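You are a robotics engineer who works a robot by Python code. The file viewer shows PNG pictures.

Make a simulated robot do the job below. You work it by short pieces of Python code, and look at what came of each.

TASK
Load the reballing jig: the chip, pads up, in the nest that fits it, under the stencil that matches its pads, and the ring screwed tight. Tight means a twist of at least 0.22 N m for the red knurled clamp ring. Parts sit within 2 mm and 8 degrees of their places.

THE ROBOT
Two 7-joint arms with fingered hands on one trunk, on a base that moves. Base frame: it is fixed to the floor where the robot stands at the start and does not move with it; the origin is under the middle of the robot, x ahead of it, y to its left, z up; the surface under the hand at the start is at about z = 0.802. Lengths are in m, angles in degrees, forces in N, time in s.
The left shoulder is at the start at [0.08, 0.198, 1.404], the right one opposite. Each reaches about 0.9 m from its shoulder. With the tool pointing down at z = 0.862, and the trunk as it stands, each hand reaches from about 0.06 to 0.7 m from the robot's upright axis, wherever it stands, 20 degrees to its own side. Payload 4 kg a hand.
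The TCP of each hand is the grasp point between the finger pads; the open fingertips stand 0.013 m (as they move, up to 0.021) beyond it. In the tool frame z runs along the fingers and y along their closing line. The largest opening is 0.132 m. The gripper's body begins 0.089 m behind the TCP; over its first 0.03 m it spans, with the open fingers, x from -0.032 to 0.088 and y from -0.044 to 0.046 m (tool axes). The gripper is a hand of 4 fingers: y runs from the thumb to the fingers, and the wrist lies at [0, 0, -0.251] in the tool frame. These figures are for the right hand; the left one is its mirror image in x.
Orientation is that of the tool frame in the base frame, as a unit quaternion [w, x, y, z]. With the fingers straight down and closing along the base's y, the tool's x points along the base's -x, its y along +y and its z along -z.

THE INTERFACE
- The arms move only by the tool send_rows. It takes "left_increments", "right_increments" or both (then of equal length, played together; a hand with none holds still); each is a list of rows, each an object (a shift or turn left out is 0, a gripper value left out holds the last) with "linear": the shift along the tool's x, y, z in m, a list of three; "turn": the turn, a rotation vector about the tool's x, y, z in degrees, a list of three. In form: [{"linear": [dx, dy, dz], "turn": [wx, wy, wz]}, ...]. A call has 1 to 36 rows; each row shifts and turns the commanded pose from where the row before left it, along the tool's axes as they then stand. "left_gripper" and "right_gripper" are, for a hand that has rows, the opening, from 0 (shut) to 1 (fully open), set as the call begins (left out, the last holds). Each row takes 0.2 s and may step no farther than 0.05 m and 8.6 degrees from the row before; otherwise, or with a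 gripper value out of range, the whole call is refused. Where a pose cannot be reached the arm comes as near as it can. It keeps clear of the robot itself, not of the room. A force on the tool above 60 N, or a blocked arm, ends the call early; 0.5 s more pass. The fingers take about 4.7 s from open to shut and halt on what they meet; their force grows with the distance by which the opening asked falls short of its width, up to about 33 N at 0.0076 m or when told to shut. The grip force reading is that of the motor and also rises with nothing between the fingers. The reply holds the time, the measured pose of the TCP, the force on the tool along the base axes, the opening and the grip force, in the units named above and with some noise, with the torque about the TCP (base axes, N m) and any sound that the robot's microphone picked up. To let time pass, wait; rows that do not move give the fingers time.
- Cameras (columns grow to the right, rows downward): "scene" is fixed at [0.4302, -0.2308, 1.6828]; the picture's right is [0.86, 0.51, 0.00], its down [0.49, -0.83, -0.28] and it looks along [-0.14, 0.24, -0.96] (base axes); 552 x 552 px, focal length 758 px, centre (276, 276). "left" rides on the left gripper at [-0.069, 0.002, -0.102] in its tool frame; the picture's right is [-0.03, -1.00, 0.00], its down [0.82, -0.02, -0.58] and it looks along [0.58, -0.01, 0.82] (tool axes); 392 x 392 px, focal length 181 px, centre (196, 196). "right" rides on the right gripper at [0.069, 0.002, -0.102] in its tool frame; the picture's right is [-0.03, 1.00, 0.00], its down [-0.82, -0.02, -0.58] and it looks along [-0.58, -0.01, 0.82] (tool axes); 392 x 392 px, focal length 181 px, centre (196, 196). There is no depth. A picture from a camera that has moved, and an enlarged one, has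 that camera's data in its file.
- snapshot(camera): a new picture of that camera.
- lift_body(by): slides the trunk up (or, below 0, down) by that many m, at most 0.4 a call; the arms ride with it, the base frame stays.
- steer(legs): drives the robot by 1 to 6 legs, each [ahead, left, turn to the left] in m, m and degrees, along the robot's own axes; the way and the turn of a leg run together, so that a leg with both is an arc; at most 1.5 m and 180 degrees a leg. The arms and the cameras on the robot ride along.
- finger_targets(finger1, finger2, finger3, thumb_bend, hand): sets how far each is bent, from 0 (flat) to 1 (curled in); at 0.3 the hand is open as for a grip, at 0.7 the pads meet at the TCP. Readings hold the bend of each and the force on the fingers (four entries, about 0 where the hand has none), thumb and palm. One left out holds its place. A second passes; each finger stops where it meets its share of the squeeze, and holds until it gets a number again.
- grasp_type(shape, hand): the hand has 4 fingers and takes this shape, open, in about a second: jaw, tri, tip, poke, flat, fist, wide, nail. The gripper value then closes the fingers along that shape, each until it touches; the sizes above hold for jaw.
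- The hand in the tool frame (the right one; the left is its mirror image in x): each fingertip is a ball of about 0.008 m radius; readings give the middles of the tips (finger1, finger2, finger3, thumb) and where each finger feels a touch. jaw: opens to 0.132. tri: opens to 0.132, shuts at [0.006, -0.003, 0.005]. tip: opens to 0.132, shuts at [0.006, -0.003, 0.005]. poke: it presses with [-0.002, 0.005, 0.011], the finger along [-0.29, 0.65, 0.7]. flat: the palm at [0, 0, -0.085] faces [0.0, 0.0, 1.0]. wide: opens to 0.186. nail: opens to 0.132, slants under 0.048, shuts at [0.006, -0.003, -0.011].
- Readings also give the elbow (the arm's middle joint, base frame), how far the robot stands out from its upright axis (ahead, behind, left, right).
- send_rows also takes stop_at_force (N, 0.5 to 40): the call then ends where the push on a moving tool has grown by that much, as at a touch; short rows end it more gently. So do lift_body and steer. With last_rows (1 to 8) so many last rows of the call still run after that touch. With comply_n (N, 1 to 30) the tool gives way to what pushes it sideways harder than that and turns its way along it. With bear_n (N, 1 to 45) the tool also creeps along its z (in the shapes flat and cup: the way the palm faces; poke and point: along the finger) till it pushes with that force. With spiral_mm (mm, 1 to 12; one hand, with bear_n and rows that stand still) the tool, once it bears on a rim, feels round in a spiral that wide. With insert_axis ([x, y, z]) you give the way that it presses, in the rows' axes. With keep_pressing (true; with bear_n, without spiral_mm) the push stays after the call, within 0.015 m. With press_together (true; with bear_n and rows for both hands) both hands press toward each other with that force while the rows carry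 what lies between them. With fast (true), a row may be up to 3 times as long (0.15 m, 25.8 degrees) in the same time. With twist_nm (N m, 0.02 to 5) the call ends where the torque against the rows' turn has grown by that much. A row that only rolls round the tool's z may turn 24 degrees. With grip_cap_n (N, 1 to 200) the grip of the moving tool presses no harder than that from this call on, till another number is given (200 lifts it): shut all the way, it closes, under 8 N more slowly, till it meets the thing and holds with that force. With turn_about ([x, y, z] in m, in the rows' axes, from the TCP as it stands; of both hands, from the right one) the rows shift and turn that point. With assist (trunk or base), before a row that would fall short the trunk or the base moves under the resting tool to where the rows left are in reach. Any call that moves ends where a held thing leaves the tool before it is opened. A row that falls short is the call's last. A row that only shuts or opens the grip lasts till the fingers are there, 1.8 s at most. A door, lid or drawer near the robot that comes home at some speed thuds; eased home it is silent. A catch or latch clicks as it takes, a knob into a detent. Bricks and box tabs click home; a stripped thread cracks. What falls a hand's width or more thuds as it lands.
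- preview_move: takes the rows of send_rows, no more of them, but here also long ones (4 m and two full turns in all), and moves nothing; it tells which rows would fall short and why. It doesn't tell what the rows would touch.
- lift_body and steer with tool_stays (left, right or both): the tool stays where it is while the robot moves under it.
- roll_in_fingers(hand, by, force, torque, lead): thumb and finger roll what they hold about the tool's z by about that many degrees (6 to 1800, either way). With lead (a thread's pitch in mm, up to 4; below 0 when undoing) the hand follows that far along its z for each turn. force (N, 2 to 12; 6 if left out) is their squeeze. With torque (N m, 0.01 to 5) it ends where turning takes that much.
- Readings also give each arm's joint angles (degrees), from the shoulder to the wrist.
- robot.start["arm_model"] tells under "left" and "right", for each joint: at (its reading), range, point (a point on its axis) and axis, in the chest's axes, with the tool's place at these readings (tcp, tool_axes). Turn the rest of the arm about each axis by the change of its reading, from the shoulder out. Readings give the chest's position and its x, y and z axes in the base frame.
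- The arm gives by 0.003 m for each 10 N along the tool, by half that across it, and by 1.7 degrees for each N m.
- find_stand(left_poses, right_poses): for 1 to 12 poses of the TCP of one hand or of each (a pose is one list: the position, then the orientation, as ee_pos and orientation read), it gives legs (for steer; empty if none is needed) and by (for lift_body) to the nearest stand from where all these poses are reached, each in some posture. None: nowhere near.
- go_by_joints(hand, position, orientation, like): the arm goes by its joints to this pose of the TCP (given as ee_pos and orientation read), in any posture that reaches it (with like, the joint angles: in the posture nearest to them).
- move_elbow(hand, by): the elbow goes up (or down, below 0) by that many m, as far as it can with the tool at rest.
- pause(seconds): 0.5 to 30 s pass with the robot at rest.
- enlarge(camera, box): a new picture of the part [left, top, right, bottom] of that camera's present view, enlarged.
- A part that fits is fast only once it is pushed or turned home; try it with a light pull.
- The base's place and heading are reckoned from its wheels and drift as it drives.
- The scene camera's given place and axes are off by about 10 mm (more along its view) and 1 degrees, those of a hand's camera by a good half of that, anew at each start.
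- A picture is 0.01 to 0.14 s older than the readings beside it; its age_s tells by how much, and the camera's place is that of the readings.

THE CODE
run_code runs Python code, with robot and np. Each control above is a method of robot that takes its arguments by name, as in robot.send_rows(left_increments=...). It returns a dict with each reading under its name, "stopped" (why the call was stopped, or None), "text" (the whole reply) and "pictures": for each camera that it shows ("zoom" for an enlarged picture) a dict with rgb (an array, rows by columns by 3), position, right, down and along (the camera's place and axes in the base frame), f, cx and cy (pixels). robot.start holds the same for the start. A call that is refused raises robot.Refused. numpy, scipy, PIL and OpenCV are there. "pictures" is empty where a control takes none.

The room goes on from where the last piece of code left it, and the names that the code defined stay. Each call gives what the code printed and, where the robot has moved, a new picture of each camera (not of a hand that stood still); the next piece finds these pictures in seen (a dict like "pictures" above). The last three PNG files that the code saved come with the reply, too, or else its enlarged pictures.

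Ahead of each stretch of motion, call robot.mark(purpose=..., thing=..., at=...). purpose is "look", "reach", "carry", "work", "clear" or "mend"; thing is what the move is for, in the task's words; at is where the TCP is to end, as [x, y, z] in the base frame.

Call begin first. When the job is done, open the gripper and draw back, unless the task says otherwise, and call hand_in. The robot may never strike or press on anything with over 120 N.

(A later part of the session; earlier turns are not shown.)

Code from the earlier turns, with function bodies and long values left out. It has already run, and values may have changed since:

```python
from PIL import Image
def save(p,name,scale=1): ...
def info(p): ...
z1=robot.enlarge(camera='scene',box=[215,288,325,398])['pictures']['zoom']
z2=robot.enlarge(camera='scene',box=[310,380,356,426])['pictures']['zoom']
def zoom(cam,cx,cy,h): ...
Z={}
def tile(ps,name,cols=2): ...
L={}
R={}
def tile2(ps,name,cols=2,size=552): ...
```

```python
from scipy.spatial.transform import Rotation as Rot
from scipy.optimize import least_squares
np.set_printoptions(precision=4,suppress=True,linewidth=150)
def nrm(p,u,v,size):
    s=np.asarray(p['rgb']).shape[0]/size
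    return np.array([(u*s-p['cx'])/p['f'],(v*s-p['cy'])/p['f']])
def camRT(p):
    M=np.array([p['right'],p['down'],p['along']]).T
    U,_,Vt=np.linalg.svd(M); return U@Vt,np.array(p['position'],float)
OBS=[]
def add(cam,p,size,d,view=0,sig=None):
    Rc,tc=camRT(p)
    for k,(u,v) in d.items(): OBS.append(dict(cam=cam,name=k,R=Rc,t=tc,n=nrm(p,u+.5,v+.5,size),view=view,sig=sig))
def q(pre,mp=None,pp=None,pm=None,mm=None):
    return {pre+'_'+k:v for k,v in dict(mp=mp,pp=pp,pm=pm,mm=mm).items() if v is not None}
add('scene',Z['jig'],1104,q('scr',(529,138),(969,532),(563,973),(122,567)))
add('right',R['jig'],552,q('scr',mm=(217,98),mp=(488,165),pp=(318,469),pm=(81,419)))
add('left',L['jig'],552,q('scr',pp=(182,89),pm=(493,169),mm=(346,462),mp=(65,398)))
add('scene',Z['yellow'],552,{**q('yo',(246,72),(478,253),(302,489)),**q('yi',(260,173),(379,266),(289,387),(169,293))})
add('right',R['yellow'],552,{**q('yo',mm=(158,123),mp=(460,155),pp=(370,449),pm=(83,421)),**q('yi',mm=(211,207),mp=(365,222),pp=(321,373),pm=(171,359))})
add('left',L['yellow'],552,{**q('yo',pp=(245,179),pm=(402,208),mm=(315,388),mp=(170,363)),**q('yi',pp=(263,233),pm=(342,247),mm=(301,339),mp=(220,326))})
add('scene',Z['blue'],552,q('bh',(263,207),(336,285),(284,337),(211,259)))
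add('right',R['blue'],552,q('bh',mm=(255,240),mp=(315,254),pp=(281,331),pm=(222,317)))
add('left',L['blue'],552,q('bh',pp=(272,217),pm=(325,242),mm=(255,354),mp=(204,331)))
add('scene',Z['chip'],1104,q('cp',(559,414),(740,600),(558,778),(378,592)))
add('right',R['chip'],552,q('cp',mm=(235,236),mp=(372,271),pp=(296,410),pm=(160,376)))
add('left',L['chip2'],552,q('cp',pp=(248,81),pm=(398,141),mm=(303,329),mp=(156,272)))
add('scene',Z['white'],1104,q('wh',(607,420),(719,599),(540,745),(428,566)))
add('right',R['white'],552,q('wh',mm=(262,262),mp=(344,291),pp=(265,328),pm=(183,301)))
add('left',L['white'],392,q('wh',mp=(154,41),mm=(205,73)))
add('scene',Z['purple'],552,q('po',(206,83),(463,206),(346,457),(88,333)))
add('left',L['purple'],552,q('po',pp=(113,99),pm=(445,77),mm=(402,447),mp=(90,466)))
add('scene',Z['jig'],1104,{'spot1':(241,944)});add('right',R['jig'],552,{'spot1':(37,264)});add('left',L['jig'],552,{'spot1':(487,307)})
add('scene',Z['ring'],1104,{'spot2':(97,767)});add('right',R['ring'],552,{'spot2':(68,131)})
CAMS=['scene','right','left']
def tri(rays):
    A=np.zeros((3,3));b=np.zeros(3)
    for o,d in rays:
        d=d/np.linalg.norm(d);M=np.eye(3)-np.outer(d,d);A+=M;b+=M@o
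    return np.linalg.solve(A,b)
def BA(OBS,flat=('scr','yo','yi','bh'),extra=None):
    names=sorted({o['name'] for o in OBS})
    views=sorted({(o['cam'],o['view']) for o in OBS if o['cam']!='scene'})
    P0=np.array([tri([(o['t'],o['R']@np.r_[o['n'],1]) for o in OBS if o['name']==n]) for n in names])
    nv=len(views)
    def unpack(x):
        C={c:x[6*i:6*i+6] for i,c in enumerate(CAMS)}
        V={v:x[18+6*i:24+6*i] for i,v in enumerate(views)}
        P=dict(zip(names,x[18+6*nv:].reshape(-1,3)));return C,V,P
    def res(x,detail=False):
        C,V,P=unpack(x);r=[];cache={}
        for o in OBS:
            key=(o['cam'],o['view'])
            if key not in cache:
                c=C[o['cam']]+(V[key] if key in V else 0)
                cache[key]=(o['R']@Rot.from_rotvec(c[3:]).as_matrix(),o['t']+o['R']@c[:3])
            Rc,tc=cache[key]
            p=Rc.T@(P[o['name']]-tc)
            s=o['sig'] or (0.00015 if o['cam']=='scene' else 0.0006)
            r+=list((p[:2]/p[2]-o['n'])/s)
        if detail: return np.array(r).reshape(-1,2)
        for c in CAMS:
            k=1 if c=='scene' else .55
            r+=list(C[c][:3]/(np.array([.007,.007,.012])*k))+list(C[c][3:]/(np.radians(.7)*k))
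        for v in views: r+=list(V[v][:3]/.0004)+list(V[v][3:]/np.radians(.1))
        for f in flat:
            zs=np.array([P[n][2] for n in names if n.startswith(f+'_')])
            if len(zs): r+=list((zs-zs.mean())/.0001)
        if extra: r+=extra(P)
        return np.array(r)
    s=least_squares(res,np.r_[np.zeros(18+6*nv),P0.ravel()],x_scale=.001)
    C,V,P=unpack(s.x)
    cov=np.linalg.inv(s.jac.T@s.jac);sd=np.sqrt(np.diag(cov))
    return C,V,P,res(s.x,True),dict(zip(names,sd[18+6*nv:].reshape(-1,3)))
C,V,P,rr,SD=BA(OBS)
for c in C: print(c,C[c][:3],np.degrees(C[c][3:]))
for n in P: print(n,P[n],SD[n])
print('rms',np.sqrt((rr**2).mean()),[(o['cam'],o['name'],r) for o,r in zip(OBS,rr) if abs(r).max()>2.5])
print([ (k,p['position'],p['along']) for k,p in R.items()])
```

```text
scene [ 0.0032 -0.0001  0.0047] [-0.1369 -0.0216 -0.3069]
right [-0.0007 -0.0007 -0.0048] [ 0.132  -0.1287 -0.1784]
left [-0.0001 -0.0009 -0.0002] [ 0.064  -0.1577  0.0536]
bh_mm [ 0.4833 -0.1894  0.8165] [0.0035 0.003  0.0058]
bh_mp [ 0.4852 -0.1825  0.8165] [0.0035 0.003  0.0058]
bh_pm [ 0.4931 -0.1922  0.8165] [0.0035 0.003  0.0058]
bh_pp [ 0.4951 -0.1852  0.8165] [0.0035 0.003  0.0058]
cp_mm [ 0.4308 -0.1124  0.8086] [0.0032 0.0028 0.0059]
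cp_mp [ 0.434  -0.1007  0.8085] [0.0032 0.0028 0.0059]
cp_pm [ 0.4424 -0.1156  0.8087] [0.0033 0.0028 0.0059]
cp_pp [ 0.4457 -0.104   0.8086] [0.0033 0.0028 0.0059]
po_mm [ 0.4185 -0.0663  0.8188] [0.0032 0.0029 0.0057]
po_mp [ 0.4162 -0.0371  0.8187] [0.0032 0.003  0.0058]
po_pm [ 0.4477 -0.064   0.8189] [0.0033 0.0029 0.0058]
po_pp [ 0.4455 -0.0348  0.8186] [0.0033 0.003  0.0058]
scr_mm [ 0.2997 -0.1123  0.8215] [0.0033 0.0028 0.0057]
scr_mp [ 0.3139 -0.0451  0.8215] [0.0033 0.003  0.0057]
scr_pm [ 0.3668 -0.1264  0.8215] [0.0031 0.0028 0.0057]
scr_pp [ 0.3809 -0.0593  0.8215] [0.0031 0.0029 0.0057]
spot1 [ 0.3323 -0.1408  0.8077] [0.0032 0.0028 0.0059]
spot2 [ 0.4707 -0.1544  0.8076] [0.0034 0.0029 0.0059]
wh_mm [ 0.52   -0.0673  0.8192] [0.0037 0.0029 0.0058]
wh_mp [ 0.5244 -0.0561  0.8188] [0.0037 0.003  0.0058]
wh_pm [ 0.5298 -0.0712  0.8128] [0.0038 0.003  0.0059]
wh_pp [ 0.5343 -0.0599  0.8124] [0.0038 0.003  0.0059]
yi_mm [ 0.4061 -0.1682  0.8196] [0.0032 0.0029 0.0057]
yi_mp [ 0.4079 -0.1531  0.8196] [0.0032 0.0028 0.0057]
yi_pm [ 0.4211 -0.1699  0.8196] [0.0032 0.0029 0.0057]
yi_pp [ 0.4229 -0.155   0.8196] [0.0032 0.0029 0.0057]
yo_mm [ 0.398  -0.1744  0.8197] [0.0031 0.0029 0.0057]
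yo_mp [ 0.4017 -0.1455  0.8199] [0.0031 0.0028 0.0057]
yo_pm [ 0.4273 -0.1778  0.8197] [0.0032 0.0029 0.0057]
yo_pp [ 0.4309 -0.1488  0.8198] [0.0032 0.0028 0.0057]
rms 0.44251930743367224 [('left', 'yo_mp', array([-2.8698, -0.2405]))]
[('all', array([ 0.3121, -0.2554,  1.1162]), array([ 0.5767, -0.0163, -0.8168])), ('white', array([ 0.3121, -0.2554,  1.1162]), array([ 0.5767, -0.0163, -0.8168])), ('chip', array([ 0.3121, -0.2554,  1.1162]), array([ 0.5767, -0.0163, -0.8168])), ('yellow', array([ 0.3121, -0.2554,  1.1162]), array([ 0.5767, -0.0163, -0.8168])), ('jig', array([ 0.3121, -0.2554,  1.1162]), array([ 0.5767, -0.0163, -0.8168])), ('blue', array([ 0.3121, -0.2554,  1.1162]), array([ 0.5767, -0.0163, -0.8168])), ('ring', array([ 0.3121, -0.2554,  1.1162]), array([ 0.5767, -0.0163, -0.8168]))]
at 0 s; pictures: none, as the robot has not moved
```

```python
OBS=[o for o in OBS if not(o['cam']=='left' and o['name']=='yo_mp')]
add('scene',Z['jig'],1104,{**q('pk',(538,339),(732,513),(552,706),(358,526)),'lugA':(591,385),'lugAf':(590,393),'lugB':(489,389),'lugBf':(489,397),'lugC':(681,466),'lugCf':(680,474)})
add('right',R['jig'],552,{**q('pk',(405,247),(330,388),(220,363),(287,220)),'lugA':(386,288),'lugAf':(373,280),'lugB':(376,238),'lugBf':(364,232),'lugC':(348,351),'lugCf':(336,346)})
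add('left',L['jig'],552,{**q('pk',mp=(195,367),mm=(326,396),pm=(389,265)),'lugA':(208,330),'lugB':(228,374)})
add('scene',Z['white'],1104,q('wo',(668,193),(938,631),(508,985),(228,543)))
add('right',R['white'],552,q('wo',mm=(257,220),mp=(468,292),pm=(72,320)))
add('left',L['white'],392,q('wo',mp=(98,61),mm=(222,138)))
add('scene',Z['chip'],1104,q('co',(559,375),(779,601),(558,818),(341,591)))
add('right',R['chip'],552,q('co',mm=(229,216),pp=(302,429),pm=(140,386)))
add('left',L['chip2'],552,q('co',pp=(241,54),pm=(424,127),mm=(309,355),mp=(133,286)))
C,V,P,rr,SD=BA(OBS)
for n in P:
    if n[:2] in('pk','lu','wo','co','sp','cp'): print(n,P[n])
print('rms',np.sqrt((rr**2).mean()),[(o['cam'],o['name'],r) for o,r in zip(OBS,rr) if abs(r).max()>2.5])
def cam(camname,p,view=None):
    Rc,tc=camRT(p); c=C[camname]+(V.get((camname,view),0))
    return Rc@Rot.from_rotvec(c[3:]).as_matrix(),tc+Rc@c[:3]
def onz(camname,p,u,v,z,size,view=None):
    Rc,tc=cam(camname,p,view);d=Rc@np.r_[nrm(p,u+.5,v+.5,size),1];return tc+d*(z-tc[2])/d[2]
def proj(camname,p,X,size=None,view=None):
    Rc,tc=cam(camname,p,view);Y=(np.atleast_2d(X)-tc)@Rc
    uv=Y[:,:2]/Y[:,2:]*p['f']+[p['cx'],p['cy']]
    if size: uv*=size/np.asarray(p['rgb']).shape[0]
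    return uv-.5
def sq(pre):
    a=np.array([P[pre+'_'+k] for k in('mm','pm','pp','mp')]);c=a.mean(0)
    ex=(a[1]-a[0]+a[2]-a[3])/2;ey=(a[3]-a[0]+a[2]-a[1])/2
    n=np.cross(ex,ey);n/=np.linalg.norm(n)
    print(pre,'c',c,'size',round(np.linalg.norm(ex),4),round(np.linalg.norm(ey),4),'yaw',round(np.degrees(np.arctan2(ex[1],ex[0])),2),round(np.degrees(np.arctan2(-ey[0],ey[1])),2),'n',n)
    return c,ex,ey,n
for k in('scr','pk','yo','yi','co','cp','wo','wh','po'): sq(k)
import cv2
def redfit(camname,p):
    im=np.asarray(p['rgb']).astype(float)
    return im
# ring: circle fit of inner hole edge (near side) and outer top edge
pts={'scene':(Z['ring'],1104,[(560,139),(760,196),(900,340),(960,560),(920,735),(560,952),(310,862),(162,530),(230,310)]),
     'right':(R['ring'],552,[(330,126),(450,175),(492,260),(450,360),(350,440),(235,473),(130,440),(79,340),(130,220)]),
     'left':(L['ring'],552,[(355,41),(450,90),(481,190),(440,340),(340,460),(235,498),(140,440),(110,320),(170,165)])}
for z in(0.818,0.822,0.824,0.826,0.830):
    for c,(p,s,uv) in pts.items():
        X=np.array([onz(c,p,u,v,z,s,0)[:2] for u,v in uv])
        f=least_squares(lambda x:np.linalg.norm(X-x[:2],axis=1)-x[2],[.48,-.13,.03])
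        print(z,c,f.x,round(f.fun.std(),5))
print('block top',[onz('scene',Z['chip'],u,v,0.8155,1104) for u,v in[(393,258),(516,374),(402,495),(282,382)]])
print('block top R',[onz('right',R['chip'],u,v,0.8155,552,0) for u,v in[(461,173),(408,271),(318,250),(370,152)]])
print('block top L',[onz('left',L['chip2'],u,v,0.8155,552,0) for u,v in[(130,446),(183,323),(284,356),(226,481)]])
```

```text
code5:74: RuntimeWarning: invalid value encountered in sqrt
  cov=np.linalg.inv(s.jac.T@s.jac);sd=np.sqrt(np.diag(cov))
co_mm [ 0.4289 -0.1125  0.8064]
co_mp [ 0.4329 -0.0983  0.8067]
co_pm [ 0.4431 -0.1165  0.8065]
co_pp [ 0.4472 -0.1022  0.8063]
cp_mm [ 0.4305 -0.1116  0.8064]
cp_mp [ 0.4338 -0.0999  0.8063]
cp_pm [ 0.4422 -0.1149  0.8064]
cp_pp [ 0.4456 -0.1032  0.8064]
lugA [ 0.3362 -0.0686  0.8359]
lugAf [ 0.3354 -0.0683  0.8298]
lugB [ 0.3263 -0.0748  0.8355]
lugBf [ 0.3257 -0.0746  0.8302]
lugC [ 0.3496 -0.0714  0.8348]
lugCf [ 0.3493 -0.0712  0.8292]
pk_mm [ 0.3221 -0.0964  0.836 ]
pk_mp [ 0.3281 -0.0673  0.8356]
pk_pm [ 0.3512 -0.1026  0.8365]
pk_pp [ 0.3574 -0.0734  0.836 ]
spot1 [ 0.3316 -0.1401  0.8056]
spot2 [ 0.4706 -0.1538  0.8051]
wo_mm [ 0.5105 -0.0712  0.8213]
wo_mp [ 0.5212 -0.0439  0.8209]
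wo_pm [ 0.5346 -0.0812  0.8075]
wo_pp [ 0.0119 -0.8693  4.9801]
rms 0.7240199648007626 [('scene', 'pk_mm', array([0.4831, 2.8421])), ('scene', 'lugBf', array([-2.425 , -3.3078])), ('right', 'lugBf', array([-1.6109,  2.9722])), ('left', 'wo_mp', array([ 0.7221, -2.8175]))]
scr c [ 0.3397 -0.085   0.8196] size 0.0688 0.0689 yaw -11.85 -11.88 n [-0.0003  0.0002  1.    ]
pk c [ 0.3397 -0.0849  0.836 ] size 0.0298 0.0298 yaw -11.85 -11.91 n [-0.0121  0.0159  0.9998]
yo c [ 0.4142 -0.161   0.8173] size 0.0296 0.0295 yaw -6.78 -7.1 n [-0.0002 -0.0007  1.    ]
yi c [ 0.4142 -0.161   0.8174] size 0.0151 0.0152 yaw -6.67 -6.86 n [0.0009 0.0006 1.    ]
co c [ 0.438  -0.1074  0.8065] size 0.0148 0.0148 yaw -15.48 -15.74 n [ 0.0104 -0.0086  0.9999]
cp c [ 0.438  -0.1074  0.8064] size 0.0122 0.0122 yaw -15.53 -15.7 n [-0.0027  0.0089  1.    ]
wo c [ 0.3945 -0.2664  1.8574] size 2.1282 2.1359 yaw -120.15 146.06 n [-0.9456 -0.2792 -0.1669]
wh c [ 0.5274 -0.0626  0.8134] size 0.0126 0.0121 yaw -20.56 -21.66 n [ 0.5196 -0.1764  0.836 ]
po c [ 0.4318 -0.0496  0.817 ] size 0.0295 0.0294 yaw 4.55 4.49 n [-0.0007  0.0079  1.    ]
0.818 scene [ 0.4907 -0.1246  0.0282] 0.00016
0.818 right [ 0.4921 -0.1241  0.0278] 0.00045
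0.818 left [ 0.4909 -0.1266  0.0281] 0.00031
0.822 scene [ 0.4904 -0.1251  0.0281] 0.00016
0.822 right [ 0.4896 -0.1258  0.0274] 0.00044
0.822 left [ 0.4905 -0.1247  0.0278] 0.00031
0.824 scene [ 0.4903 -0.1253  0.028 ] 0.00016
0.824 right [ 0.4884 -0.1267  0.0272] 0.00044
0.824 left [ 0.4903 -0.1238  0.0276] 0.00031
0.826 scene [ 0.4901 -0.1256  0.028 ] 0.00016
0.826 right [ 0.4872 -0.1276  0.0271] 0.00043
0.826 left [ 0.4901 -0.1229  0.0274] 0.0003
0.83 scene [ 0.4899 -0.126   0.0278] 0.00016
0.83 right [ 0.4847 -0.1293  0.0267] 0.00043
0.83 left [ 0.4897 -0.121   0.0271] 0.0003
block top [array([ 0.4233, -0.0988,  0.8155]), array([ 0.4311, -0.1006,  0.8155]), array([ 0.4292, -0.1083,  0.8155]), array([ 0.4217, -0.1066,  0.8155])]
block top R [array([ 0.4225, -0.0998,  0.8155]), array([ 0.4302, -0.1018,  0.8155]), array([ 0.4284, -0.1092,  0.8155]), array([ 0.4207, -0.1072,  0.8155])]
block top L [array([ 0.4237, -0.0976,  0.8155]), array([ 0.4315, -0.0993,  0.8155]), array([ 0.4296, -0.107 ,  0.8155]), array([ 0.4217, -0.1052,  0.8155])]
at 0 s; pictures: none, as the robot has not moved
```

```python
OBS=[o for o in OBS if o['name'] not in('wo_pp',)]
C,V,P,rr,SD=BA(OBS)
for k in('scr','pk','yo','yi','co','wh'): sq(k)
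print(P['spot1'],P['spot2'])
def q2R(qq): return Rot.from_quat([qq[1],qq[2],qq[3],qq[0]]).as_matrix()
def R2q(M):
    x,y,z,w=Rot.from_matrix(M).as_quat();return [w,x,y,z]
def Rdown(yaw,pitch=0): return Rot.from_euler('ZY',[yaw,pitch],degrees=True).as_matrix()@np.diag([-1.,1,-1])
def pose(p,M): return [float(v) for v in list(p)+R2q(M)]
print(Rdown(-21,33))
for nm,ps in dict(nest=pose([.42,-.161,.815],Rdown(-7)),jig=pose([.346,-.085,.83],Rdown(-12)),chip=pose([.444,-.107,.80],Rdown(-15.6)),sten=pose([.533,-.063,.81],Rdown(-21,33)),ring=pose([.49,-.125,.82],Rdown(0))).items():
    print(nm,robot.find_stand(right_poses=[ps])['text'])
r=robot.snapshot(camera='right');print(r['text'])
f1=robot.enlarge(camera='right',box=[40,140,160,260])['pictures']['zoom']
f2=robot.enlarge(camera='left',box=[10,130,130,250])['pictures']['zoom']
f3=robot.enlarge(camera='scene',box=[300,215,400,315])['pictures']['zoom']
f4=robot.enlarge(camera='scene',box=[195,375,295,475])['pictures']['zoom']
tile2([f1,f2,f3,f4],'a.png')
```

```text
scr c [ 0.3397 -0.085   0.8196] size 0.0688 0.0689 yaw -11.85 -11.88 n [-0.0003  0.0002  1.    ]
pk c [ 0.3397 -0.0849  0.836 ] size 0.0298 0.0298 yaw -11.85 -11.91 n [-0.0121  0.0159  0.9998]
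yo c [ 0.4142 -0.161   0.8173] size 0.0296 0.0295 yaw -6.78 -7.1 n [-0.0002 -0.0007  1.    ]
yi c [ 0.4142 -0.161   0.8174] size 0.0151 0.0152 yaw -6.67 -6.86 n [0.0009 0.0006 1.    ]
co c [ 0.438  -0.1074  0.8065] size 0.0148 0.0148 yaw -15.48 -15.74 n [ 0.0104 -0.0086  0.9999]
wh c [ 0.5274 -0.0626  0.8134] size 0.0126 0.0121 yaw -20.56 -21.66 n [ 0.5196 -0.1764  0.836 ]
[ 0.3316 -0.1401  0.8056] [ 0.4706 -0.1538  0.8051]
[[-0.783   0.3584 -0.5085]
 [ 0.3006  0.9336  0.1952]
 [ 0.5446  0.     -0.8387]]
nest legs: []
by: 0.0
jig legs: []
by: -0.1
chip legs: []
by: 0.0
sten legs: [[0.15, 0.075, 0.0]]
by: -0.1
ring legs: []
by: -0.1
taken
at 0 s; pictures: scene, a.png
```

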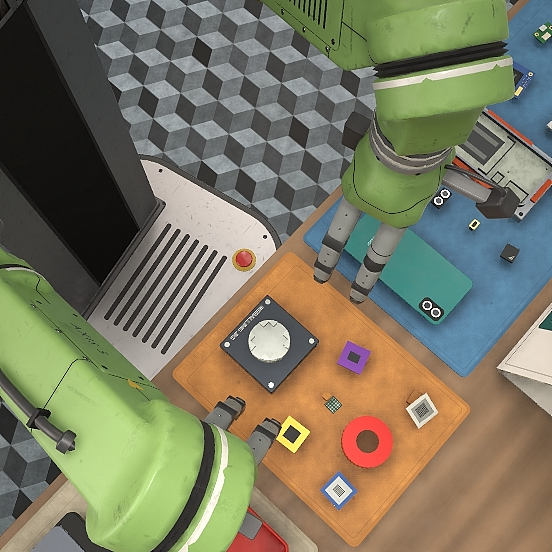

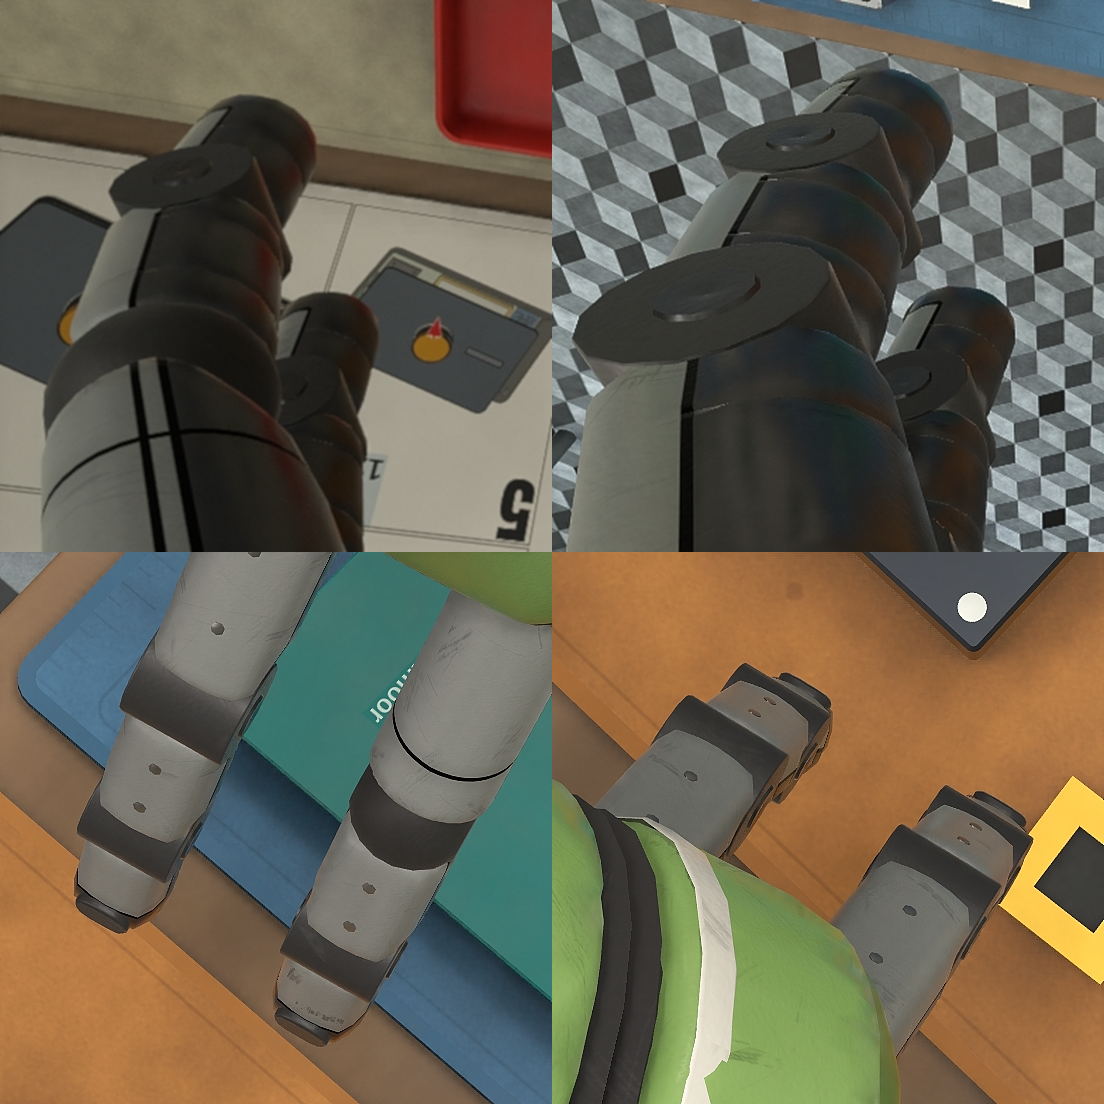

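```python
AM=robot.start['arm_model']
def fk(hand,qd,chest=np.array([0.0013,-0.0011,1.4031]),allpts=False):
    m=AM[hand];M=np.eye(3);t=np.zeros(3);pts=[]
    for i in range(7):
        a=np.array(m['axis'][i]);a=a/np.linalg.norm(a);p=np.array(m['point'][i])
        pts.append(M@p+t+chest)
        Ri=Rot.from_rotvec(a*np.radians(qd[i]-m['at'][i])).as_matrix()
        t=t+M@(p-Ri@p);M=M@Ri
    out=(M@np.array(m['tcp'])+t+chest,M@np.array(m['tool_axes']).T)
    return out+(np.array(pts),) if allpts else out
def ik(hand,p,M,chest,q0=None):
    m=AM[hand];rg=np.array(m['range']);q0=np.array(m['at']) if q0 is None else np.array(q0)
    def res(x):
        a,B=fk(hand,x,chest);return np.r_[(a-p)*1000,np.degrees(Rot.from_matrix(B@M.T).as_rotvec())*2,(x-q0)*.002]
    s=least_squares(res,np.clip(q0,rg[:,0]+.51,rg[:,1]-.51),bounds=(rg[:,0]+.5,rg[:,1]-.5))
    return np.round(s.x,0),round(np.linalg.norm(s.fun[:3]),1),round(np.linalg.norm(s.fun[3:6])/2,1)
T=dict(nest=([.42,-.161,.815],Rdown(-7)),jig=([.346,-.085,.83],Rdown(-12)),jigup=([.346,-.085,.9],Rdown(-12)),chip=([.444,-.107,.80],Rdown(-15.6)),sten=([.533,-.063,.81],Rdown(-21,33)),stenup=([.553,-.07,.843],Rdown(-21,33)),ring=([.49,-.125,.82],Rdown(0)))
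for dx in(0,.08,.15):
  for dz in(0,-.1,-.2,-.3):
    ch=np.array([.0013+dx,-.0011,1.4031+dz])
    print('dx',dx,'dz',dz)
    for k,(p,M) in T.items():
        if k in('nest','chip'):continue
        print('   ',k,ik('right',np.array(p),M,ch))
allp=[pose(*v) for v in T.values()]
print(robot.find_stand(right_poses=allp)['text'])
print(robot.find_stand(left_poses=allp)['text'])
```

```text
dx 0 dz 0
    jig (array([-23., -30.,  40.,  83., 142., 114.,  87.]), np.float64(0.0), np.float64(0.0))
    jigup (array([-23., -31.,  44.,  93., 130., 134.,  75.]), np.float64(0.0), np.float64(0.0))
    sten (array([ -9.,  55., -12.,  21., 163., 101.,  86.]), np.float64(10.2), np.float64(10.2))
    stenup (array([ -8.,  60., -12.,  19., 162., 104.,  84.]), np.float64(9.3), np.float64(10.0))
    ring (array([-10.,  -2.,  33.,  58., 145., 109.,  65.]), np.float64(0.0), np.float64(0.0))
dx 0 dz -0.1
    jig (array([-23., -30.,  44.,  97., 122., 145.,  67.]), np.float64(0.0), np.float64(0.0))
    jigup (array([-23., -39.,  66.,  91., 106., 163.,  51.]), np.float64(0.0), np.float64(0.0))
    sten (array([ -8.,  64., -12.,  19., 153., 123.,  75.]), np.float64(0.8), np.float64(0.9))
    stenup (array([ -7.,  68., -12.,  19., 150., 128.,  73.]), np.float64(1.5), np.float64(1.6))
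    ring (array([-10.,  -6.,  43.,  68., 131., 134.,  51.]), np.float64(0.0), np.float64(0.0))
dx 0 dz -0.2
    jig (array([-23., -47.,  81.,  83., 106., 163.,  51.]), np.float64(0.0), np.float64(0.0))
    jigup (array([-23., -58.,  94.,  88., 106., 163.,  51.]), np.float64(5.0), np.float64(6.7))
    sten (array([ -8.,  42.,  30.,  18., 124., 163.,  50.]), np.float64(0.0), np.float64(0.0))
    stenup (array([ -7.,  51.,  26.,  13., 123., 163.,  49.]), np.float64(0.0), np.float64(0.0))
    ring (array([-10.,  -8.,  59.,  67., 106., 163.,  26.]), np.float64(0.0), np.float64(0.0))
dx 0 dz -0.3
    jig (array([-23., -60.,  94.,  95., 106., 163.,  51.]), np.float64(8.4), np.float64(11.6))
    jigup (array([-23., -63.,  94., 109., 106., 163.,  51.]), np.float64(16.4), np.float64(22.7))
    sten (array([ -8.,  30.,  67.,   3., 126., 163.,  53.]), np.float64(8.2), np.float64(9.5))
    stenup (array([ -6.,  35.,  65.,   3., 127., 163.,  53.]), np.float64(11.6), np.float64(13.1))
    ring (array([-10., -15.,  94.,  41., 106., 163.,  26.]), np.float64(3.7), np.float64(2.4))
dx 0.08 dz 0
    jig (array([-31., -43.,  40.,  94., 144., 111.,  97.]), np.float64(0.0), np.float64(0.0))
    jigup (array([-31., -44.,  41., 106., 132., 131.,  86.]), np.float64(0.0), np.float64(0.0))
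    sten (array([-10.,  37.,   4.,  28., 155., 121.,  77.]), np.float64(0.0), np.float64(0.0))
    stenup (array([ -9.,  37.,   7.,  30., 150., 129.,  73.]), np.float64(0.0), np.float64(0.0))
    ring (array([-12., -20.,  40.,  72., 144., 112.,  66.]), np.float64(0.0), np.float64(0.0))
dx 0.08 dz -0.1
    jig (array([-31., -42.,  41., 111., 124., 142.,  78.]), np.float64(0.0), np.float64(0.0))
    jigup (array([-31., -52.,  61., 108., 106., 163.,  59.]), np.float64(0.0), np.float64(0.0))
    sten (array([-10.,  19.,  27.,  43., 125., 163.,  52.]), np.float64(0.0), np.float64(0.0))
    stenup (array([ -9.,  21.,  39.,  30., 124., 163.,  50.]), np.float64(0.0), np.float64(0.0))
    ring (array([-12., -23.,  47.,  84., 127., 138.,  50.]), np.float64(0.0), np.float64(0.0))
dx 0.08 dz -0.2
    jig (array([-31., -61.,  77., 103., 106., 163.,  59.]), np.float64(0.0), np.float64(0.0))
    jigup (array([-31., -65.,  76., 118., 106., 163.,  59.]), np.float64(9.8), np.float64(10.7))
    sten (array([-10.,  11.,  73.,   6., 125., 163.,  52.]), np.float64(0.0), np.float64(0.0))
    stenup (array([ -8.,  14.,  76.,   3., 124., 163.,  51.]), np.float64(2.3), np.float64(3.1))
    ring (array([-12., -32.,  74.,  76., 106., 163.,  29.]), np.float64(0.0), np.float64(0.0))
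dx 0.08 dz -0.3
    jig (array([-31., -65.,  74., 125., 106., 163.,  59.]), np.float64(13.4), np.float64(16.0))
    jigup (array([-31., -65.,  74., 137., 106., 163.,  59.]), np.float64(20.9), np.float64(27.5))
    sten (array([ -8.,   4.,  94.,   3., 129., 163.,  56.]), np.float64(20.7), np.float64(10.9))
    stenup (array([ -7.,   8.,  94.,   3., 130., 163.,  56.]), np.float64(25.3), np.float64(15.3))
    ring (array([-12., -45.,  94.,  78., 106., 163.,  29.]), np.float64(7.6), np.float64(9.5))
dx 0.15 dz 0
    jig (array([-44., -52.,  37., 103., 146., 106., 113.]), np.float64(0.0), np.float64(0.0))
    jigup (array([-44., -53.,  37., 116., 136., 125., 102.]), np.float64(0.0), np.float64(0.0))
    sten (array([-11.,   9.,  23.,  46., 147., 136.,  72.]), np.float64(0.0), np.float64(0.0))
    stenup (array([-10.,  11.,  24.,  49., 139., 146.,  65.]), np.float64(0.0), np.float64(0.0))
    ring (array([-16., -34.,  41.,  83., 144., 111.,  70.]), np.float64(0.0), np.float64(0.0))
dx 0.15 dz -0.1
    jig (array([-44., -51.,  36., 122., 129., 136.,  95.]), np.float64(0.0), np.float64(0.0))
    jigup (array([-44., -57.,  50., 125., 106., 163.,  72.]), np.float64(0.0), np.float64(0.0))
    sten (array([-11.,  -6.,  55.,  41., 125., 163.,  53.]), np.float64(0.0), np.float64(0.0))
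    stenup (array([-10.,  -4.,  66.,  28., 125., 163.,  52.]), np.float64(0.0), np.float64(0.0))
    ring (array([-16., -36.,  47.,  97., 127., 139.,  53.]), np.float64(0.0), np.float64(0.0))
dx 0.15 dz -0.2
    jig (array([-44., -65.,  62., 122., 106., 163.,  72.]), np.float64(0.9), np.float64(1.1))
    jigup (array([-44., -65.,  55., 142., 106., 163.,  72.]), np.float64(9.7), np.float64(13.1))
    sten (array([-11., -12.,  94.,   8., 126., 163.,  53.]), np.float64(1.9), np.float64(0.3))
    stenup (array([ -9.,  -5.,  94.,   3., 126., 163.,  53.]), np.float64(14.1), np.float64(2.3))
    ring (array([-16., -49.,  76.,  90., 106., 163.,  32.]), np.float64(0.0), np.float64(0.0))
dx 0.15 dz -0.3
    jig (array([-44., -65.,  54., 146., 106., 163.,  72.]), np.float64(15.6), np.float64(17.6))
    jigup (array([-44., -65.,  63., 146., 106., 163.,  72.]), np.float64(47.5), np.float64(26.4))
    sten (array([ -7., -40.,  94.,  62., 135., 163.,  64.]), np.float64(24.3), np.float64(26.5))
    stenup (array([ -4., -37.,  94.,  64., 139., 163.,  65.]), np.float64(28.1), np.float64(31.9))
    ring (array([-16., -65.,  94.,  98., 106., 163.,  32.]), np.float64(6.9), np.float64(9.6))
legs: [[0.15, 0.075, 0.0]]
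by: -0.1
legs: [[0.225, -0.075, 0.0]]
by: -0.1
at 0 s; pictures: scene
```

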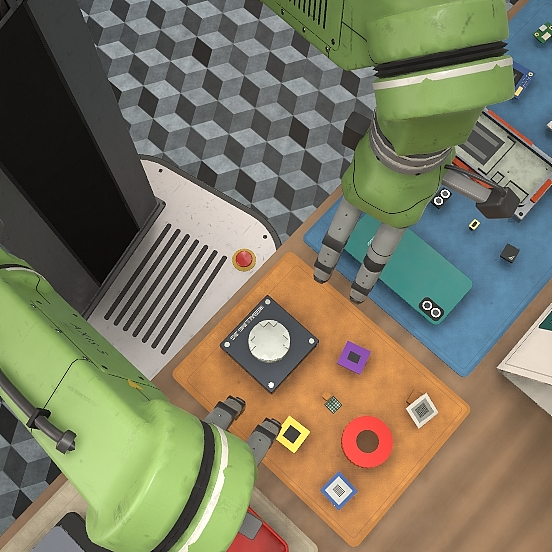

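```python
F0={}
F0['thumb']=zoom('right',93,175,22);F0['f3']=zoom('right',111,214,16);F0['f1']=zoom('right',315,174,22);F0['f2']=zoom('right',297,213,16)
from PIL import ImageDraw
st=robot.start
Rt=q2R(st['right_orientation']);pt=np.array(st['right_ee_pos'])
Rc0,tc0=camRT(st['pictures']['right'])
print('cam in tool',Rt.T@(tc0-pt),Rt.T@Rc0)
tips=dict(f1=[.018,.074,.0048],f2=[-.018,.074,.0048],f3=[-.018,-.074,.0048],thumb=[.018,-.074,.0048])
def sil(c,r,o,n=60):
    d=c-o;D=np.linalg.norm(d);d/=D;a=np.cross(d,[1,0,0]);a/=np.linalg.norm(a);b=np.cross(d,a)
    rr_=r*np.sqrt(1-(r/D)**2);cc=c-d*r*r/D;t=np.linspace(0,2*np.pi,n)
    return cc+rr_*(np.outer(np.cos(t),a)+np.outer(np.sin(t),b))
def big(p,size): return Image.fromarray(np.asarray(p['rgb']).astype(np.uint8)).resize((size,size),Image.LANCZOS)
def tile3(ims,name,cols=2):
    a=[np.asarray(i) for i in ims]
    while len(a)%cols: a.append(np.zeros_like(a[0]))
    Image.fromarray(np.vstack([np.hstack(a[i:i+cols]) for i in range(0,len(a),cols)])).save(name)
ims=[]
for k in('thumb','f1','f3','f2'):
    im=big(F0[k],552);d=ImageDraw.Draw(im)
    for u,v in proj('right',F0[k],sil(pt+Rt@np.array(tips[k]),.008,cam('right',F0[k])[1]),552): d.ellipse([u-1,v-1,u+1,v+1],fill='lime')
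    ims.append(im)
tile3(ims,'a.png')
```

```text
cam in tool [ 0.0679  0.0022 -0.1015] [[-0.029  -0.8165 -0.5767]
 [ 0.9996 -0.0243 -0.0158]
 [-0.0012 -0.5769  0.8168]]
at 0 s; pictures: a.png
```

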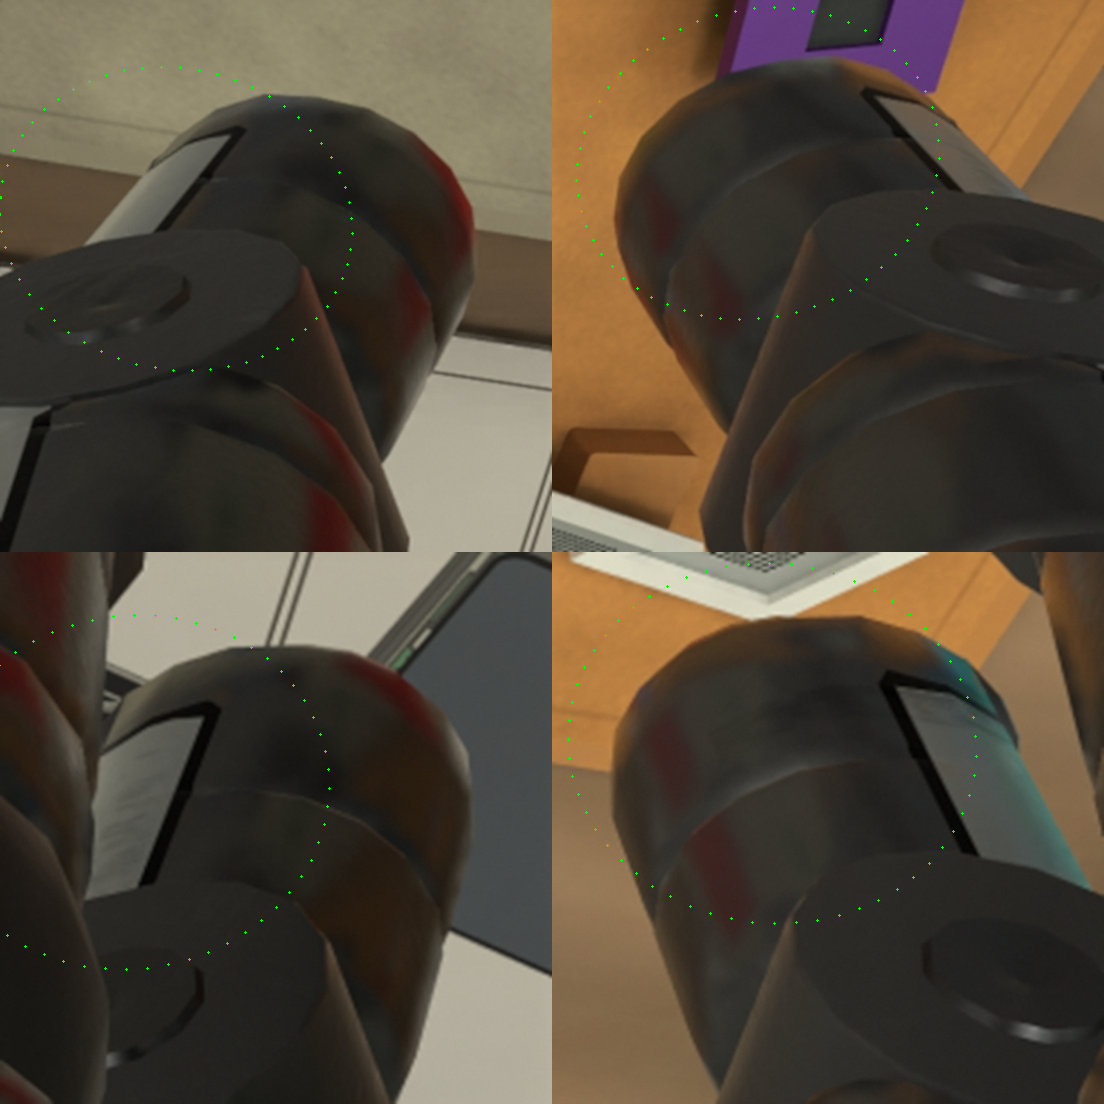

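```python
SIL0=dict(thumb=[(272,95),(322,96),(368,108),(412,135),(450,170),(472,212),(475,255)],
 f1=[(63,215),(67,178),(88,135),(123,103),(165,78),(213,62),(263,57)],
 f3=[(290,92),(345,101),(400,126),(445,166),(468,213),(471,263)],
 f2=[(60,248),(61,208),(78,153),(116,111),(166,80),(218,65),(265,64)])
Rm0=Rt.T@Rc0; tm0=np.array([.0686,.002,-.1017])
def fres(x):
    Rm=Rm0@Rot.from_rotvec(x[3:6]).as_matrix();tm=tm0+Rm0@x[:3];r=[]
    for k,uv in SIL0.items():
        c=np.array(tips[k])+[0,0,x[7]]
        for u,v in uv:
            d=Rm@np.r_[nrm(F0[k],u+.5,v+.5,552),1];d/=np.linalg.norm(d)
            r.append((np.linalg.norm(np.cross(c-tm,d))-x[6])/.0002)
    return np.r_[r,x[:3]/.004,x[3:6]/np.radians(.4),(x[6]-.008)/.0005,x[7]/.001]
s=least_squares(fres,[0,0,0,0,0,0,.008,0],x_scale=.001);print(s.x[:3],np.degrees(s.x[3:6]),s.x[6:],np.round(s.fun,1));print(Rm0@s.x[:3])
LAST=robot.start
def show(r,hand='right'):
    global LAST
    LAST=r
    print('t',r.get('time_s'),'stopped:',r['stopped'])
    for k in('ee_pos','orientation','force','ft_torque','finger_gap','grasp_force','finger forces','fingertips','joint angles'):
        print('  ',k,np.round(r[hand+'_'+k],4).tolist())
    known=set(robot.start.keys())
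    for k in r:
        if k not in known: print('  *',k,r[k])
    return r
robot.mark(purpose='reach',thing='yellow nest that fits the chip',at=[.42,-.161,.82])
r=show(robot.grasp_type(shape='nail',hand='right'))
r=show(robot.lift_body(by=-0.10))
print(r['text'])
```

```text
[-0.0046 -0.0017 -0.0068] [ 0.9081 -0.1872 -0.5701] [0.0087 0.0003] [ 0.5  0.7  0.9  0.2  0.6  0.1 -1.7 -1.4  0.1  1.1  0.6  0.5  0.3  0.1 -1.8 -1.1 -0.1  1.1  1.3  0.3 -0.1  0.2  1.   0.3 -0.3 -0.9 -1.9 -1.2 -0.4
 -1.7  2.3 -0.5 -1.4  1.4  0.3]
[ 0.0054 -0.0045 -0.0046]
t 0.9 stopped: None
   ee_pos [0.3796, -0.2578, 1.0151]
   orientation [-0.001, -0.001, 1.0, 0.0]
   force [-0.1, -0.5, 0.3]
   ft_torque [0.0, -0.01, -0.02]
   finger_gap 0.1321
   grasp_force 0.0
   finger forces [0.0, 0.0, 0.0, 0.0, 0.0, 0.0]
   fingertips [[0.018, 0.0738, 0.0048], [-0.0182, 0.0739, 0.0047], [-0.0182, -0.074, 0.0044], [0.0177, -0.0742, 0.0052]]
   joint angles [11.2, -39.8, 74.6, 82.8, 107.6, 162.0, 6.4]
t 2.6 stopped: None
   ee_pos [0.3804, -0.2566, 0.9147]
   orientation [-0.001, -0.001, 1.0, 0.0]
   force [-0.3, 0.6, 0.1]
   ft_torque [0.01, -0.03, 0.02]
   finger_gap 0.1321
   grasp_force 0.0
   finger forces [0.0, 0.1, 0.1, 0.0, 0.0, 0.0]
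   fingertips [[0.018, 0.0738, 0.0048], [-0.0182, 0.0739, 0.0047], [-0.0182, -0.074, 0.0044], [0.0177, -0.0742, 0.0052]]
   joint angles [11.2, -38.5, 72.0, 84.3, 106.9, 162.8, 5.7]
time_s: 2.6
left_ee_pos: [0.3868, 0.0282, 0.9479]
left_orientation: [0.0, -0.001, 1.0, 0.001]
left_force: [1.2, -0.8, 0.1]
left_ft_torque: [0.01, 0.01, 0.0]
left_finger_gap: 0.1318
left_grasp_force: 0.0
left_shape: jaw
left_bend: [0.3, 0.3, 0.3, 0.3]
left_finger forces: [0.0, 0.0, 0.0, 0.0, 0.0, 0.0]
left_fingertips: [[-0.0179, 0.074, 0.0045], [0.0184, 0.0744, 0.0046], [0.0176, -0.0732, 0.0047], [-0.0182, -0.0738, 0.0052]]
left_joint angles: [-28.9, -32.9, 84.7, 65.8, 107.5, 162.0, -133.6]
left_elbow: [0.1345, 0.1651, 1.0931]
right_ee_pos: [0.3804, -0.2566, 0.9147]
right_orientation: [-0.001, -0.001, 1.0, 0.0]
right_force: [-0.3, 0.6, 0.1]
right_ft_torque: [0.01, -0.03, 0.02]
right_finger_gap: 0.1321
right_grasp_force: 0.0
right_shape: nail
right_bend: [0.3, 0.3, 0.3, 0.3]
right_finger forces: [0.0, 0.1, 0.1, 0.0, 0.0, 0.0]
right_fingertips: [[0.018, 0.0738, 0.0048], [-0.0182, 0.0739, 0.0047], [-0.0182, -0.074, 0.0044], [0.0177, -0.0742, 0.0052]]
right_joint angles: [11.2, -38.5, 72.0, 84.3, 106.9, 162.8, 5.7]
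right_elbow: [0.0955, -0.2011, 1.0556]
trunk travel left (down, up): [-0.713, 0.127]
robot x, y, heading: [0.0007, 0.0025, -0.0]
stands out: [0.483, 0.275, 0.319, 0.34]
chest position: [0.0018, -0.0005, 1.3075]
chest axes: [[1.0, 0.0, -0.0011], [0.0, 1.0, 0.0004], [0.0011, -0.0004, 1.0]]
at 3 s; pictures: scene, right, left
```

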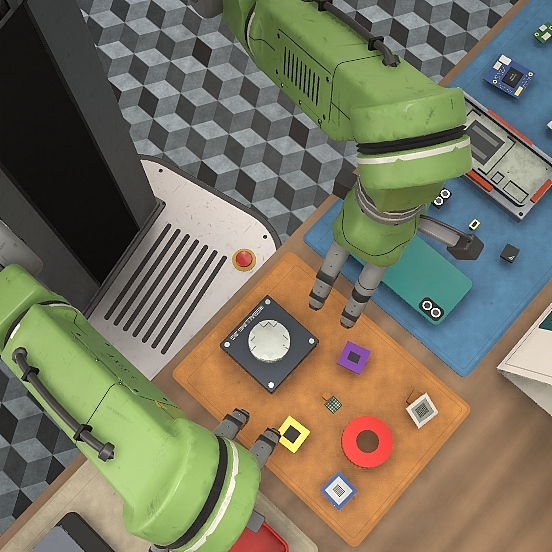

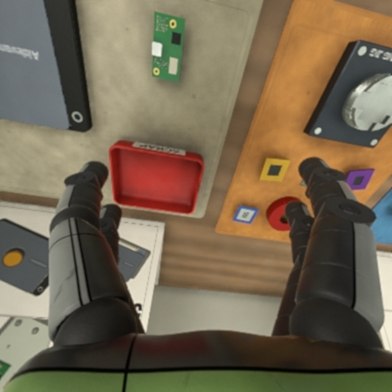

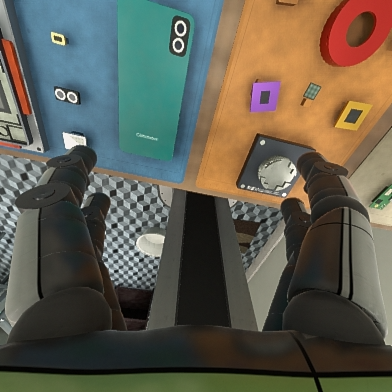

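```python
from scipy import ndimage as ndi
def shot(camname,X,margin=1.25,base=None,minh=10):
    b=base or robot.snapshot(camera=camname)['pictures'][camname]
    uv=proj(camname,b,np.array(X))+.5;W=np.asarray(b['rgb']).shape[0]
    c=(uv.min(0)+uv.max(0))/2;h=int(min(W//2,max(minh,np.ceil((uv.max(0)-uv.min(0)).max()/2*margin+3))))
    c=np.clip(np.round(c),h,W-h).astype(int)
    return zoom(camname,int(c[0]),int(c[1]),h)
K4=('mm','pm','pp','mp')
def pts(pre): return np.array([P[pre+'_'+k] for k in K4])
S1={}
S1['Ry']=shot('right',pts('yo'));S1['Ly']=shot('left',pts('yo'));S1['Lc']=shot('left',np.r_[pts('co'),[[.421,-.1,.815]]]);S1['Lj']=shot('left',pts('pk'),1.5);S1['Rj']=shot('right',pts('scr'),1.1);S1['Rb']=shot('right',pts('bh'),3);S1['Ls']=shot('left',pts('scr'),1.1);S1['Lp']=shot('left',pts('po'));S1['Rp']=shot('right',pts('po'))
def over(camname,p,X,size=552,view=None,col='cyan',im=None):
    im=im or big(p,size);d=ImageDraw.Draw(im)
    for u,v in proj(camname,p,np.array(X),size,view): d.line([u-3,v,u+3,v],fill=col);d.line([u,v-3,u,v+3],fill=col)
    return im
AP=np.array(list(P.values()))
nm={'R':'right','L':'left'}
tile3([over(nm[k[0]],S1[k],AP) for k in('Ry','Ly','Lc','Rb')],'a.png')
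tile3([over(nm[k[0]],S1[k],AP) for k in('Rj','Ls','Lp','Rp')],'b.png')
over('left',S1['Lj'],AP,1104).save('c.png')
Rt1=q2R(LAST['right_orientation']);a,b=camRT(S1['Ry']);print(Rt1.T@(b-np.array(LAST['right_ee_pos'])),Rt1.T@a, b, seen['right']['position'])
```

```text
[ 0.0697  0.0005 -0.1019] [[-0.0275 -0.8164 -0.5769]
 [ 0.9996 -0.0218 -0.0167]
 [ 0.001  -0.5771  0.8167]] [ 0.3109 -0.2562  1.0167] [ 0.3109 -0.2562  1.0167]
at 3 s; pictures: a.png, b.png, c.png
```

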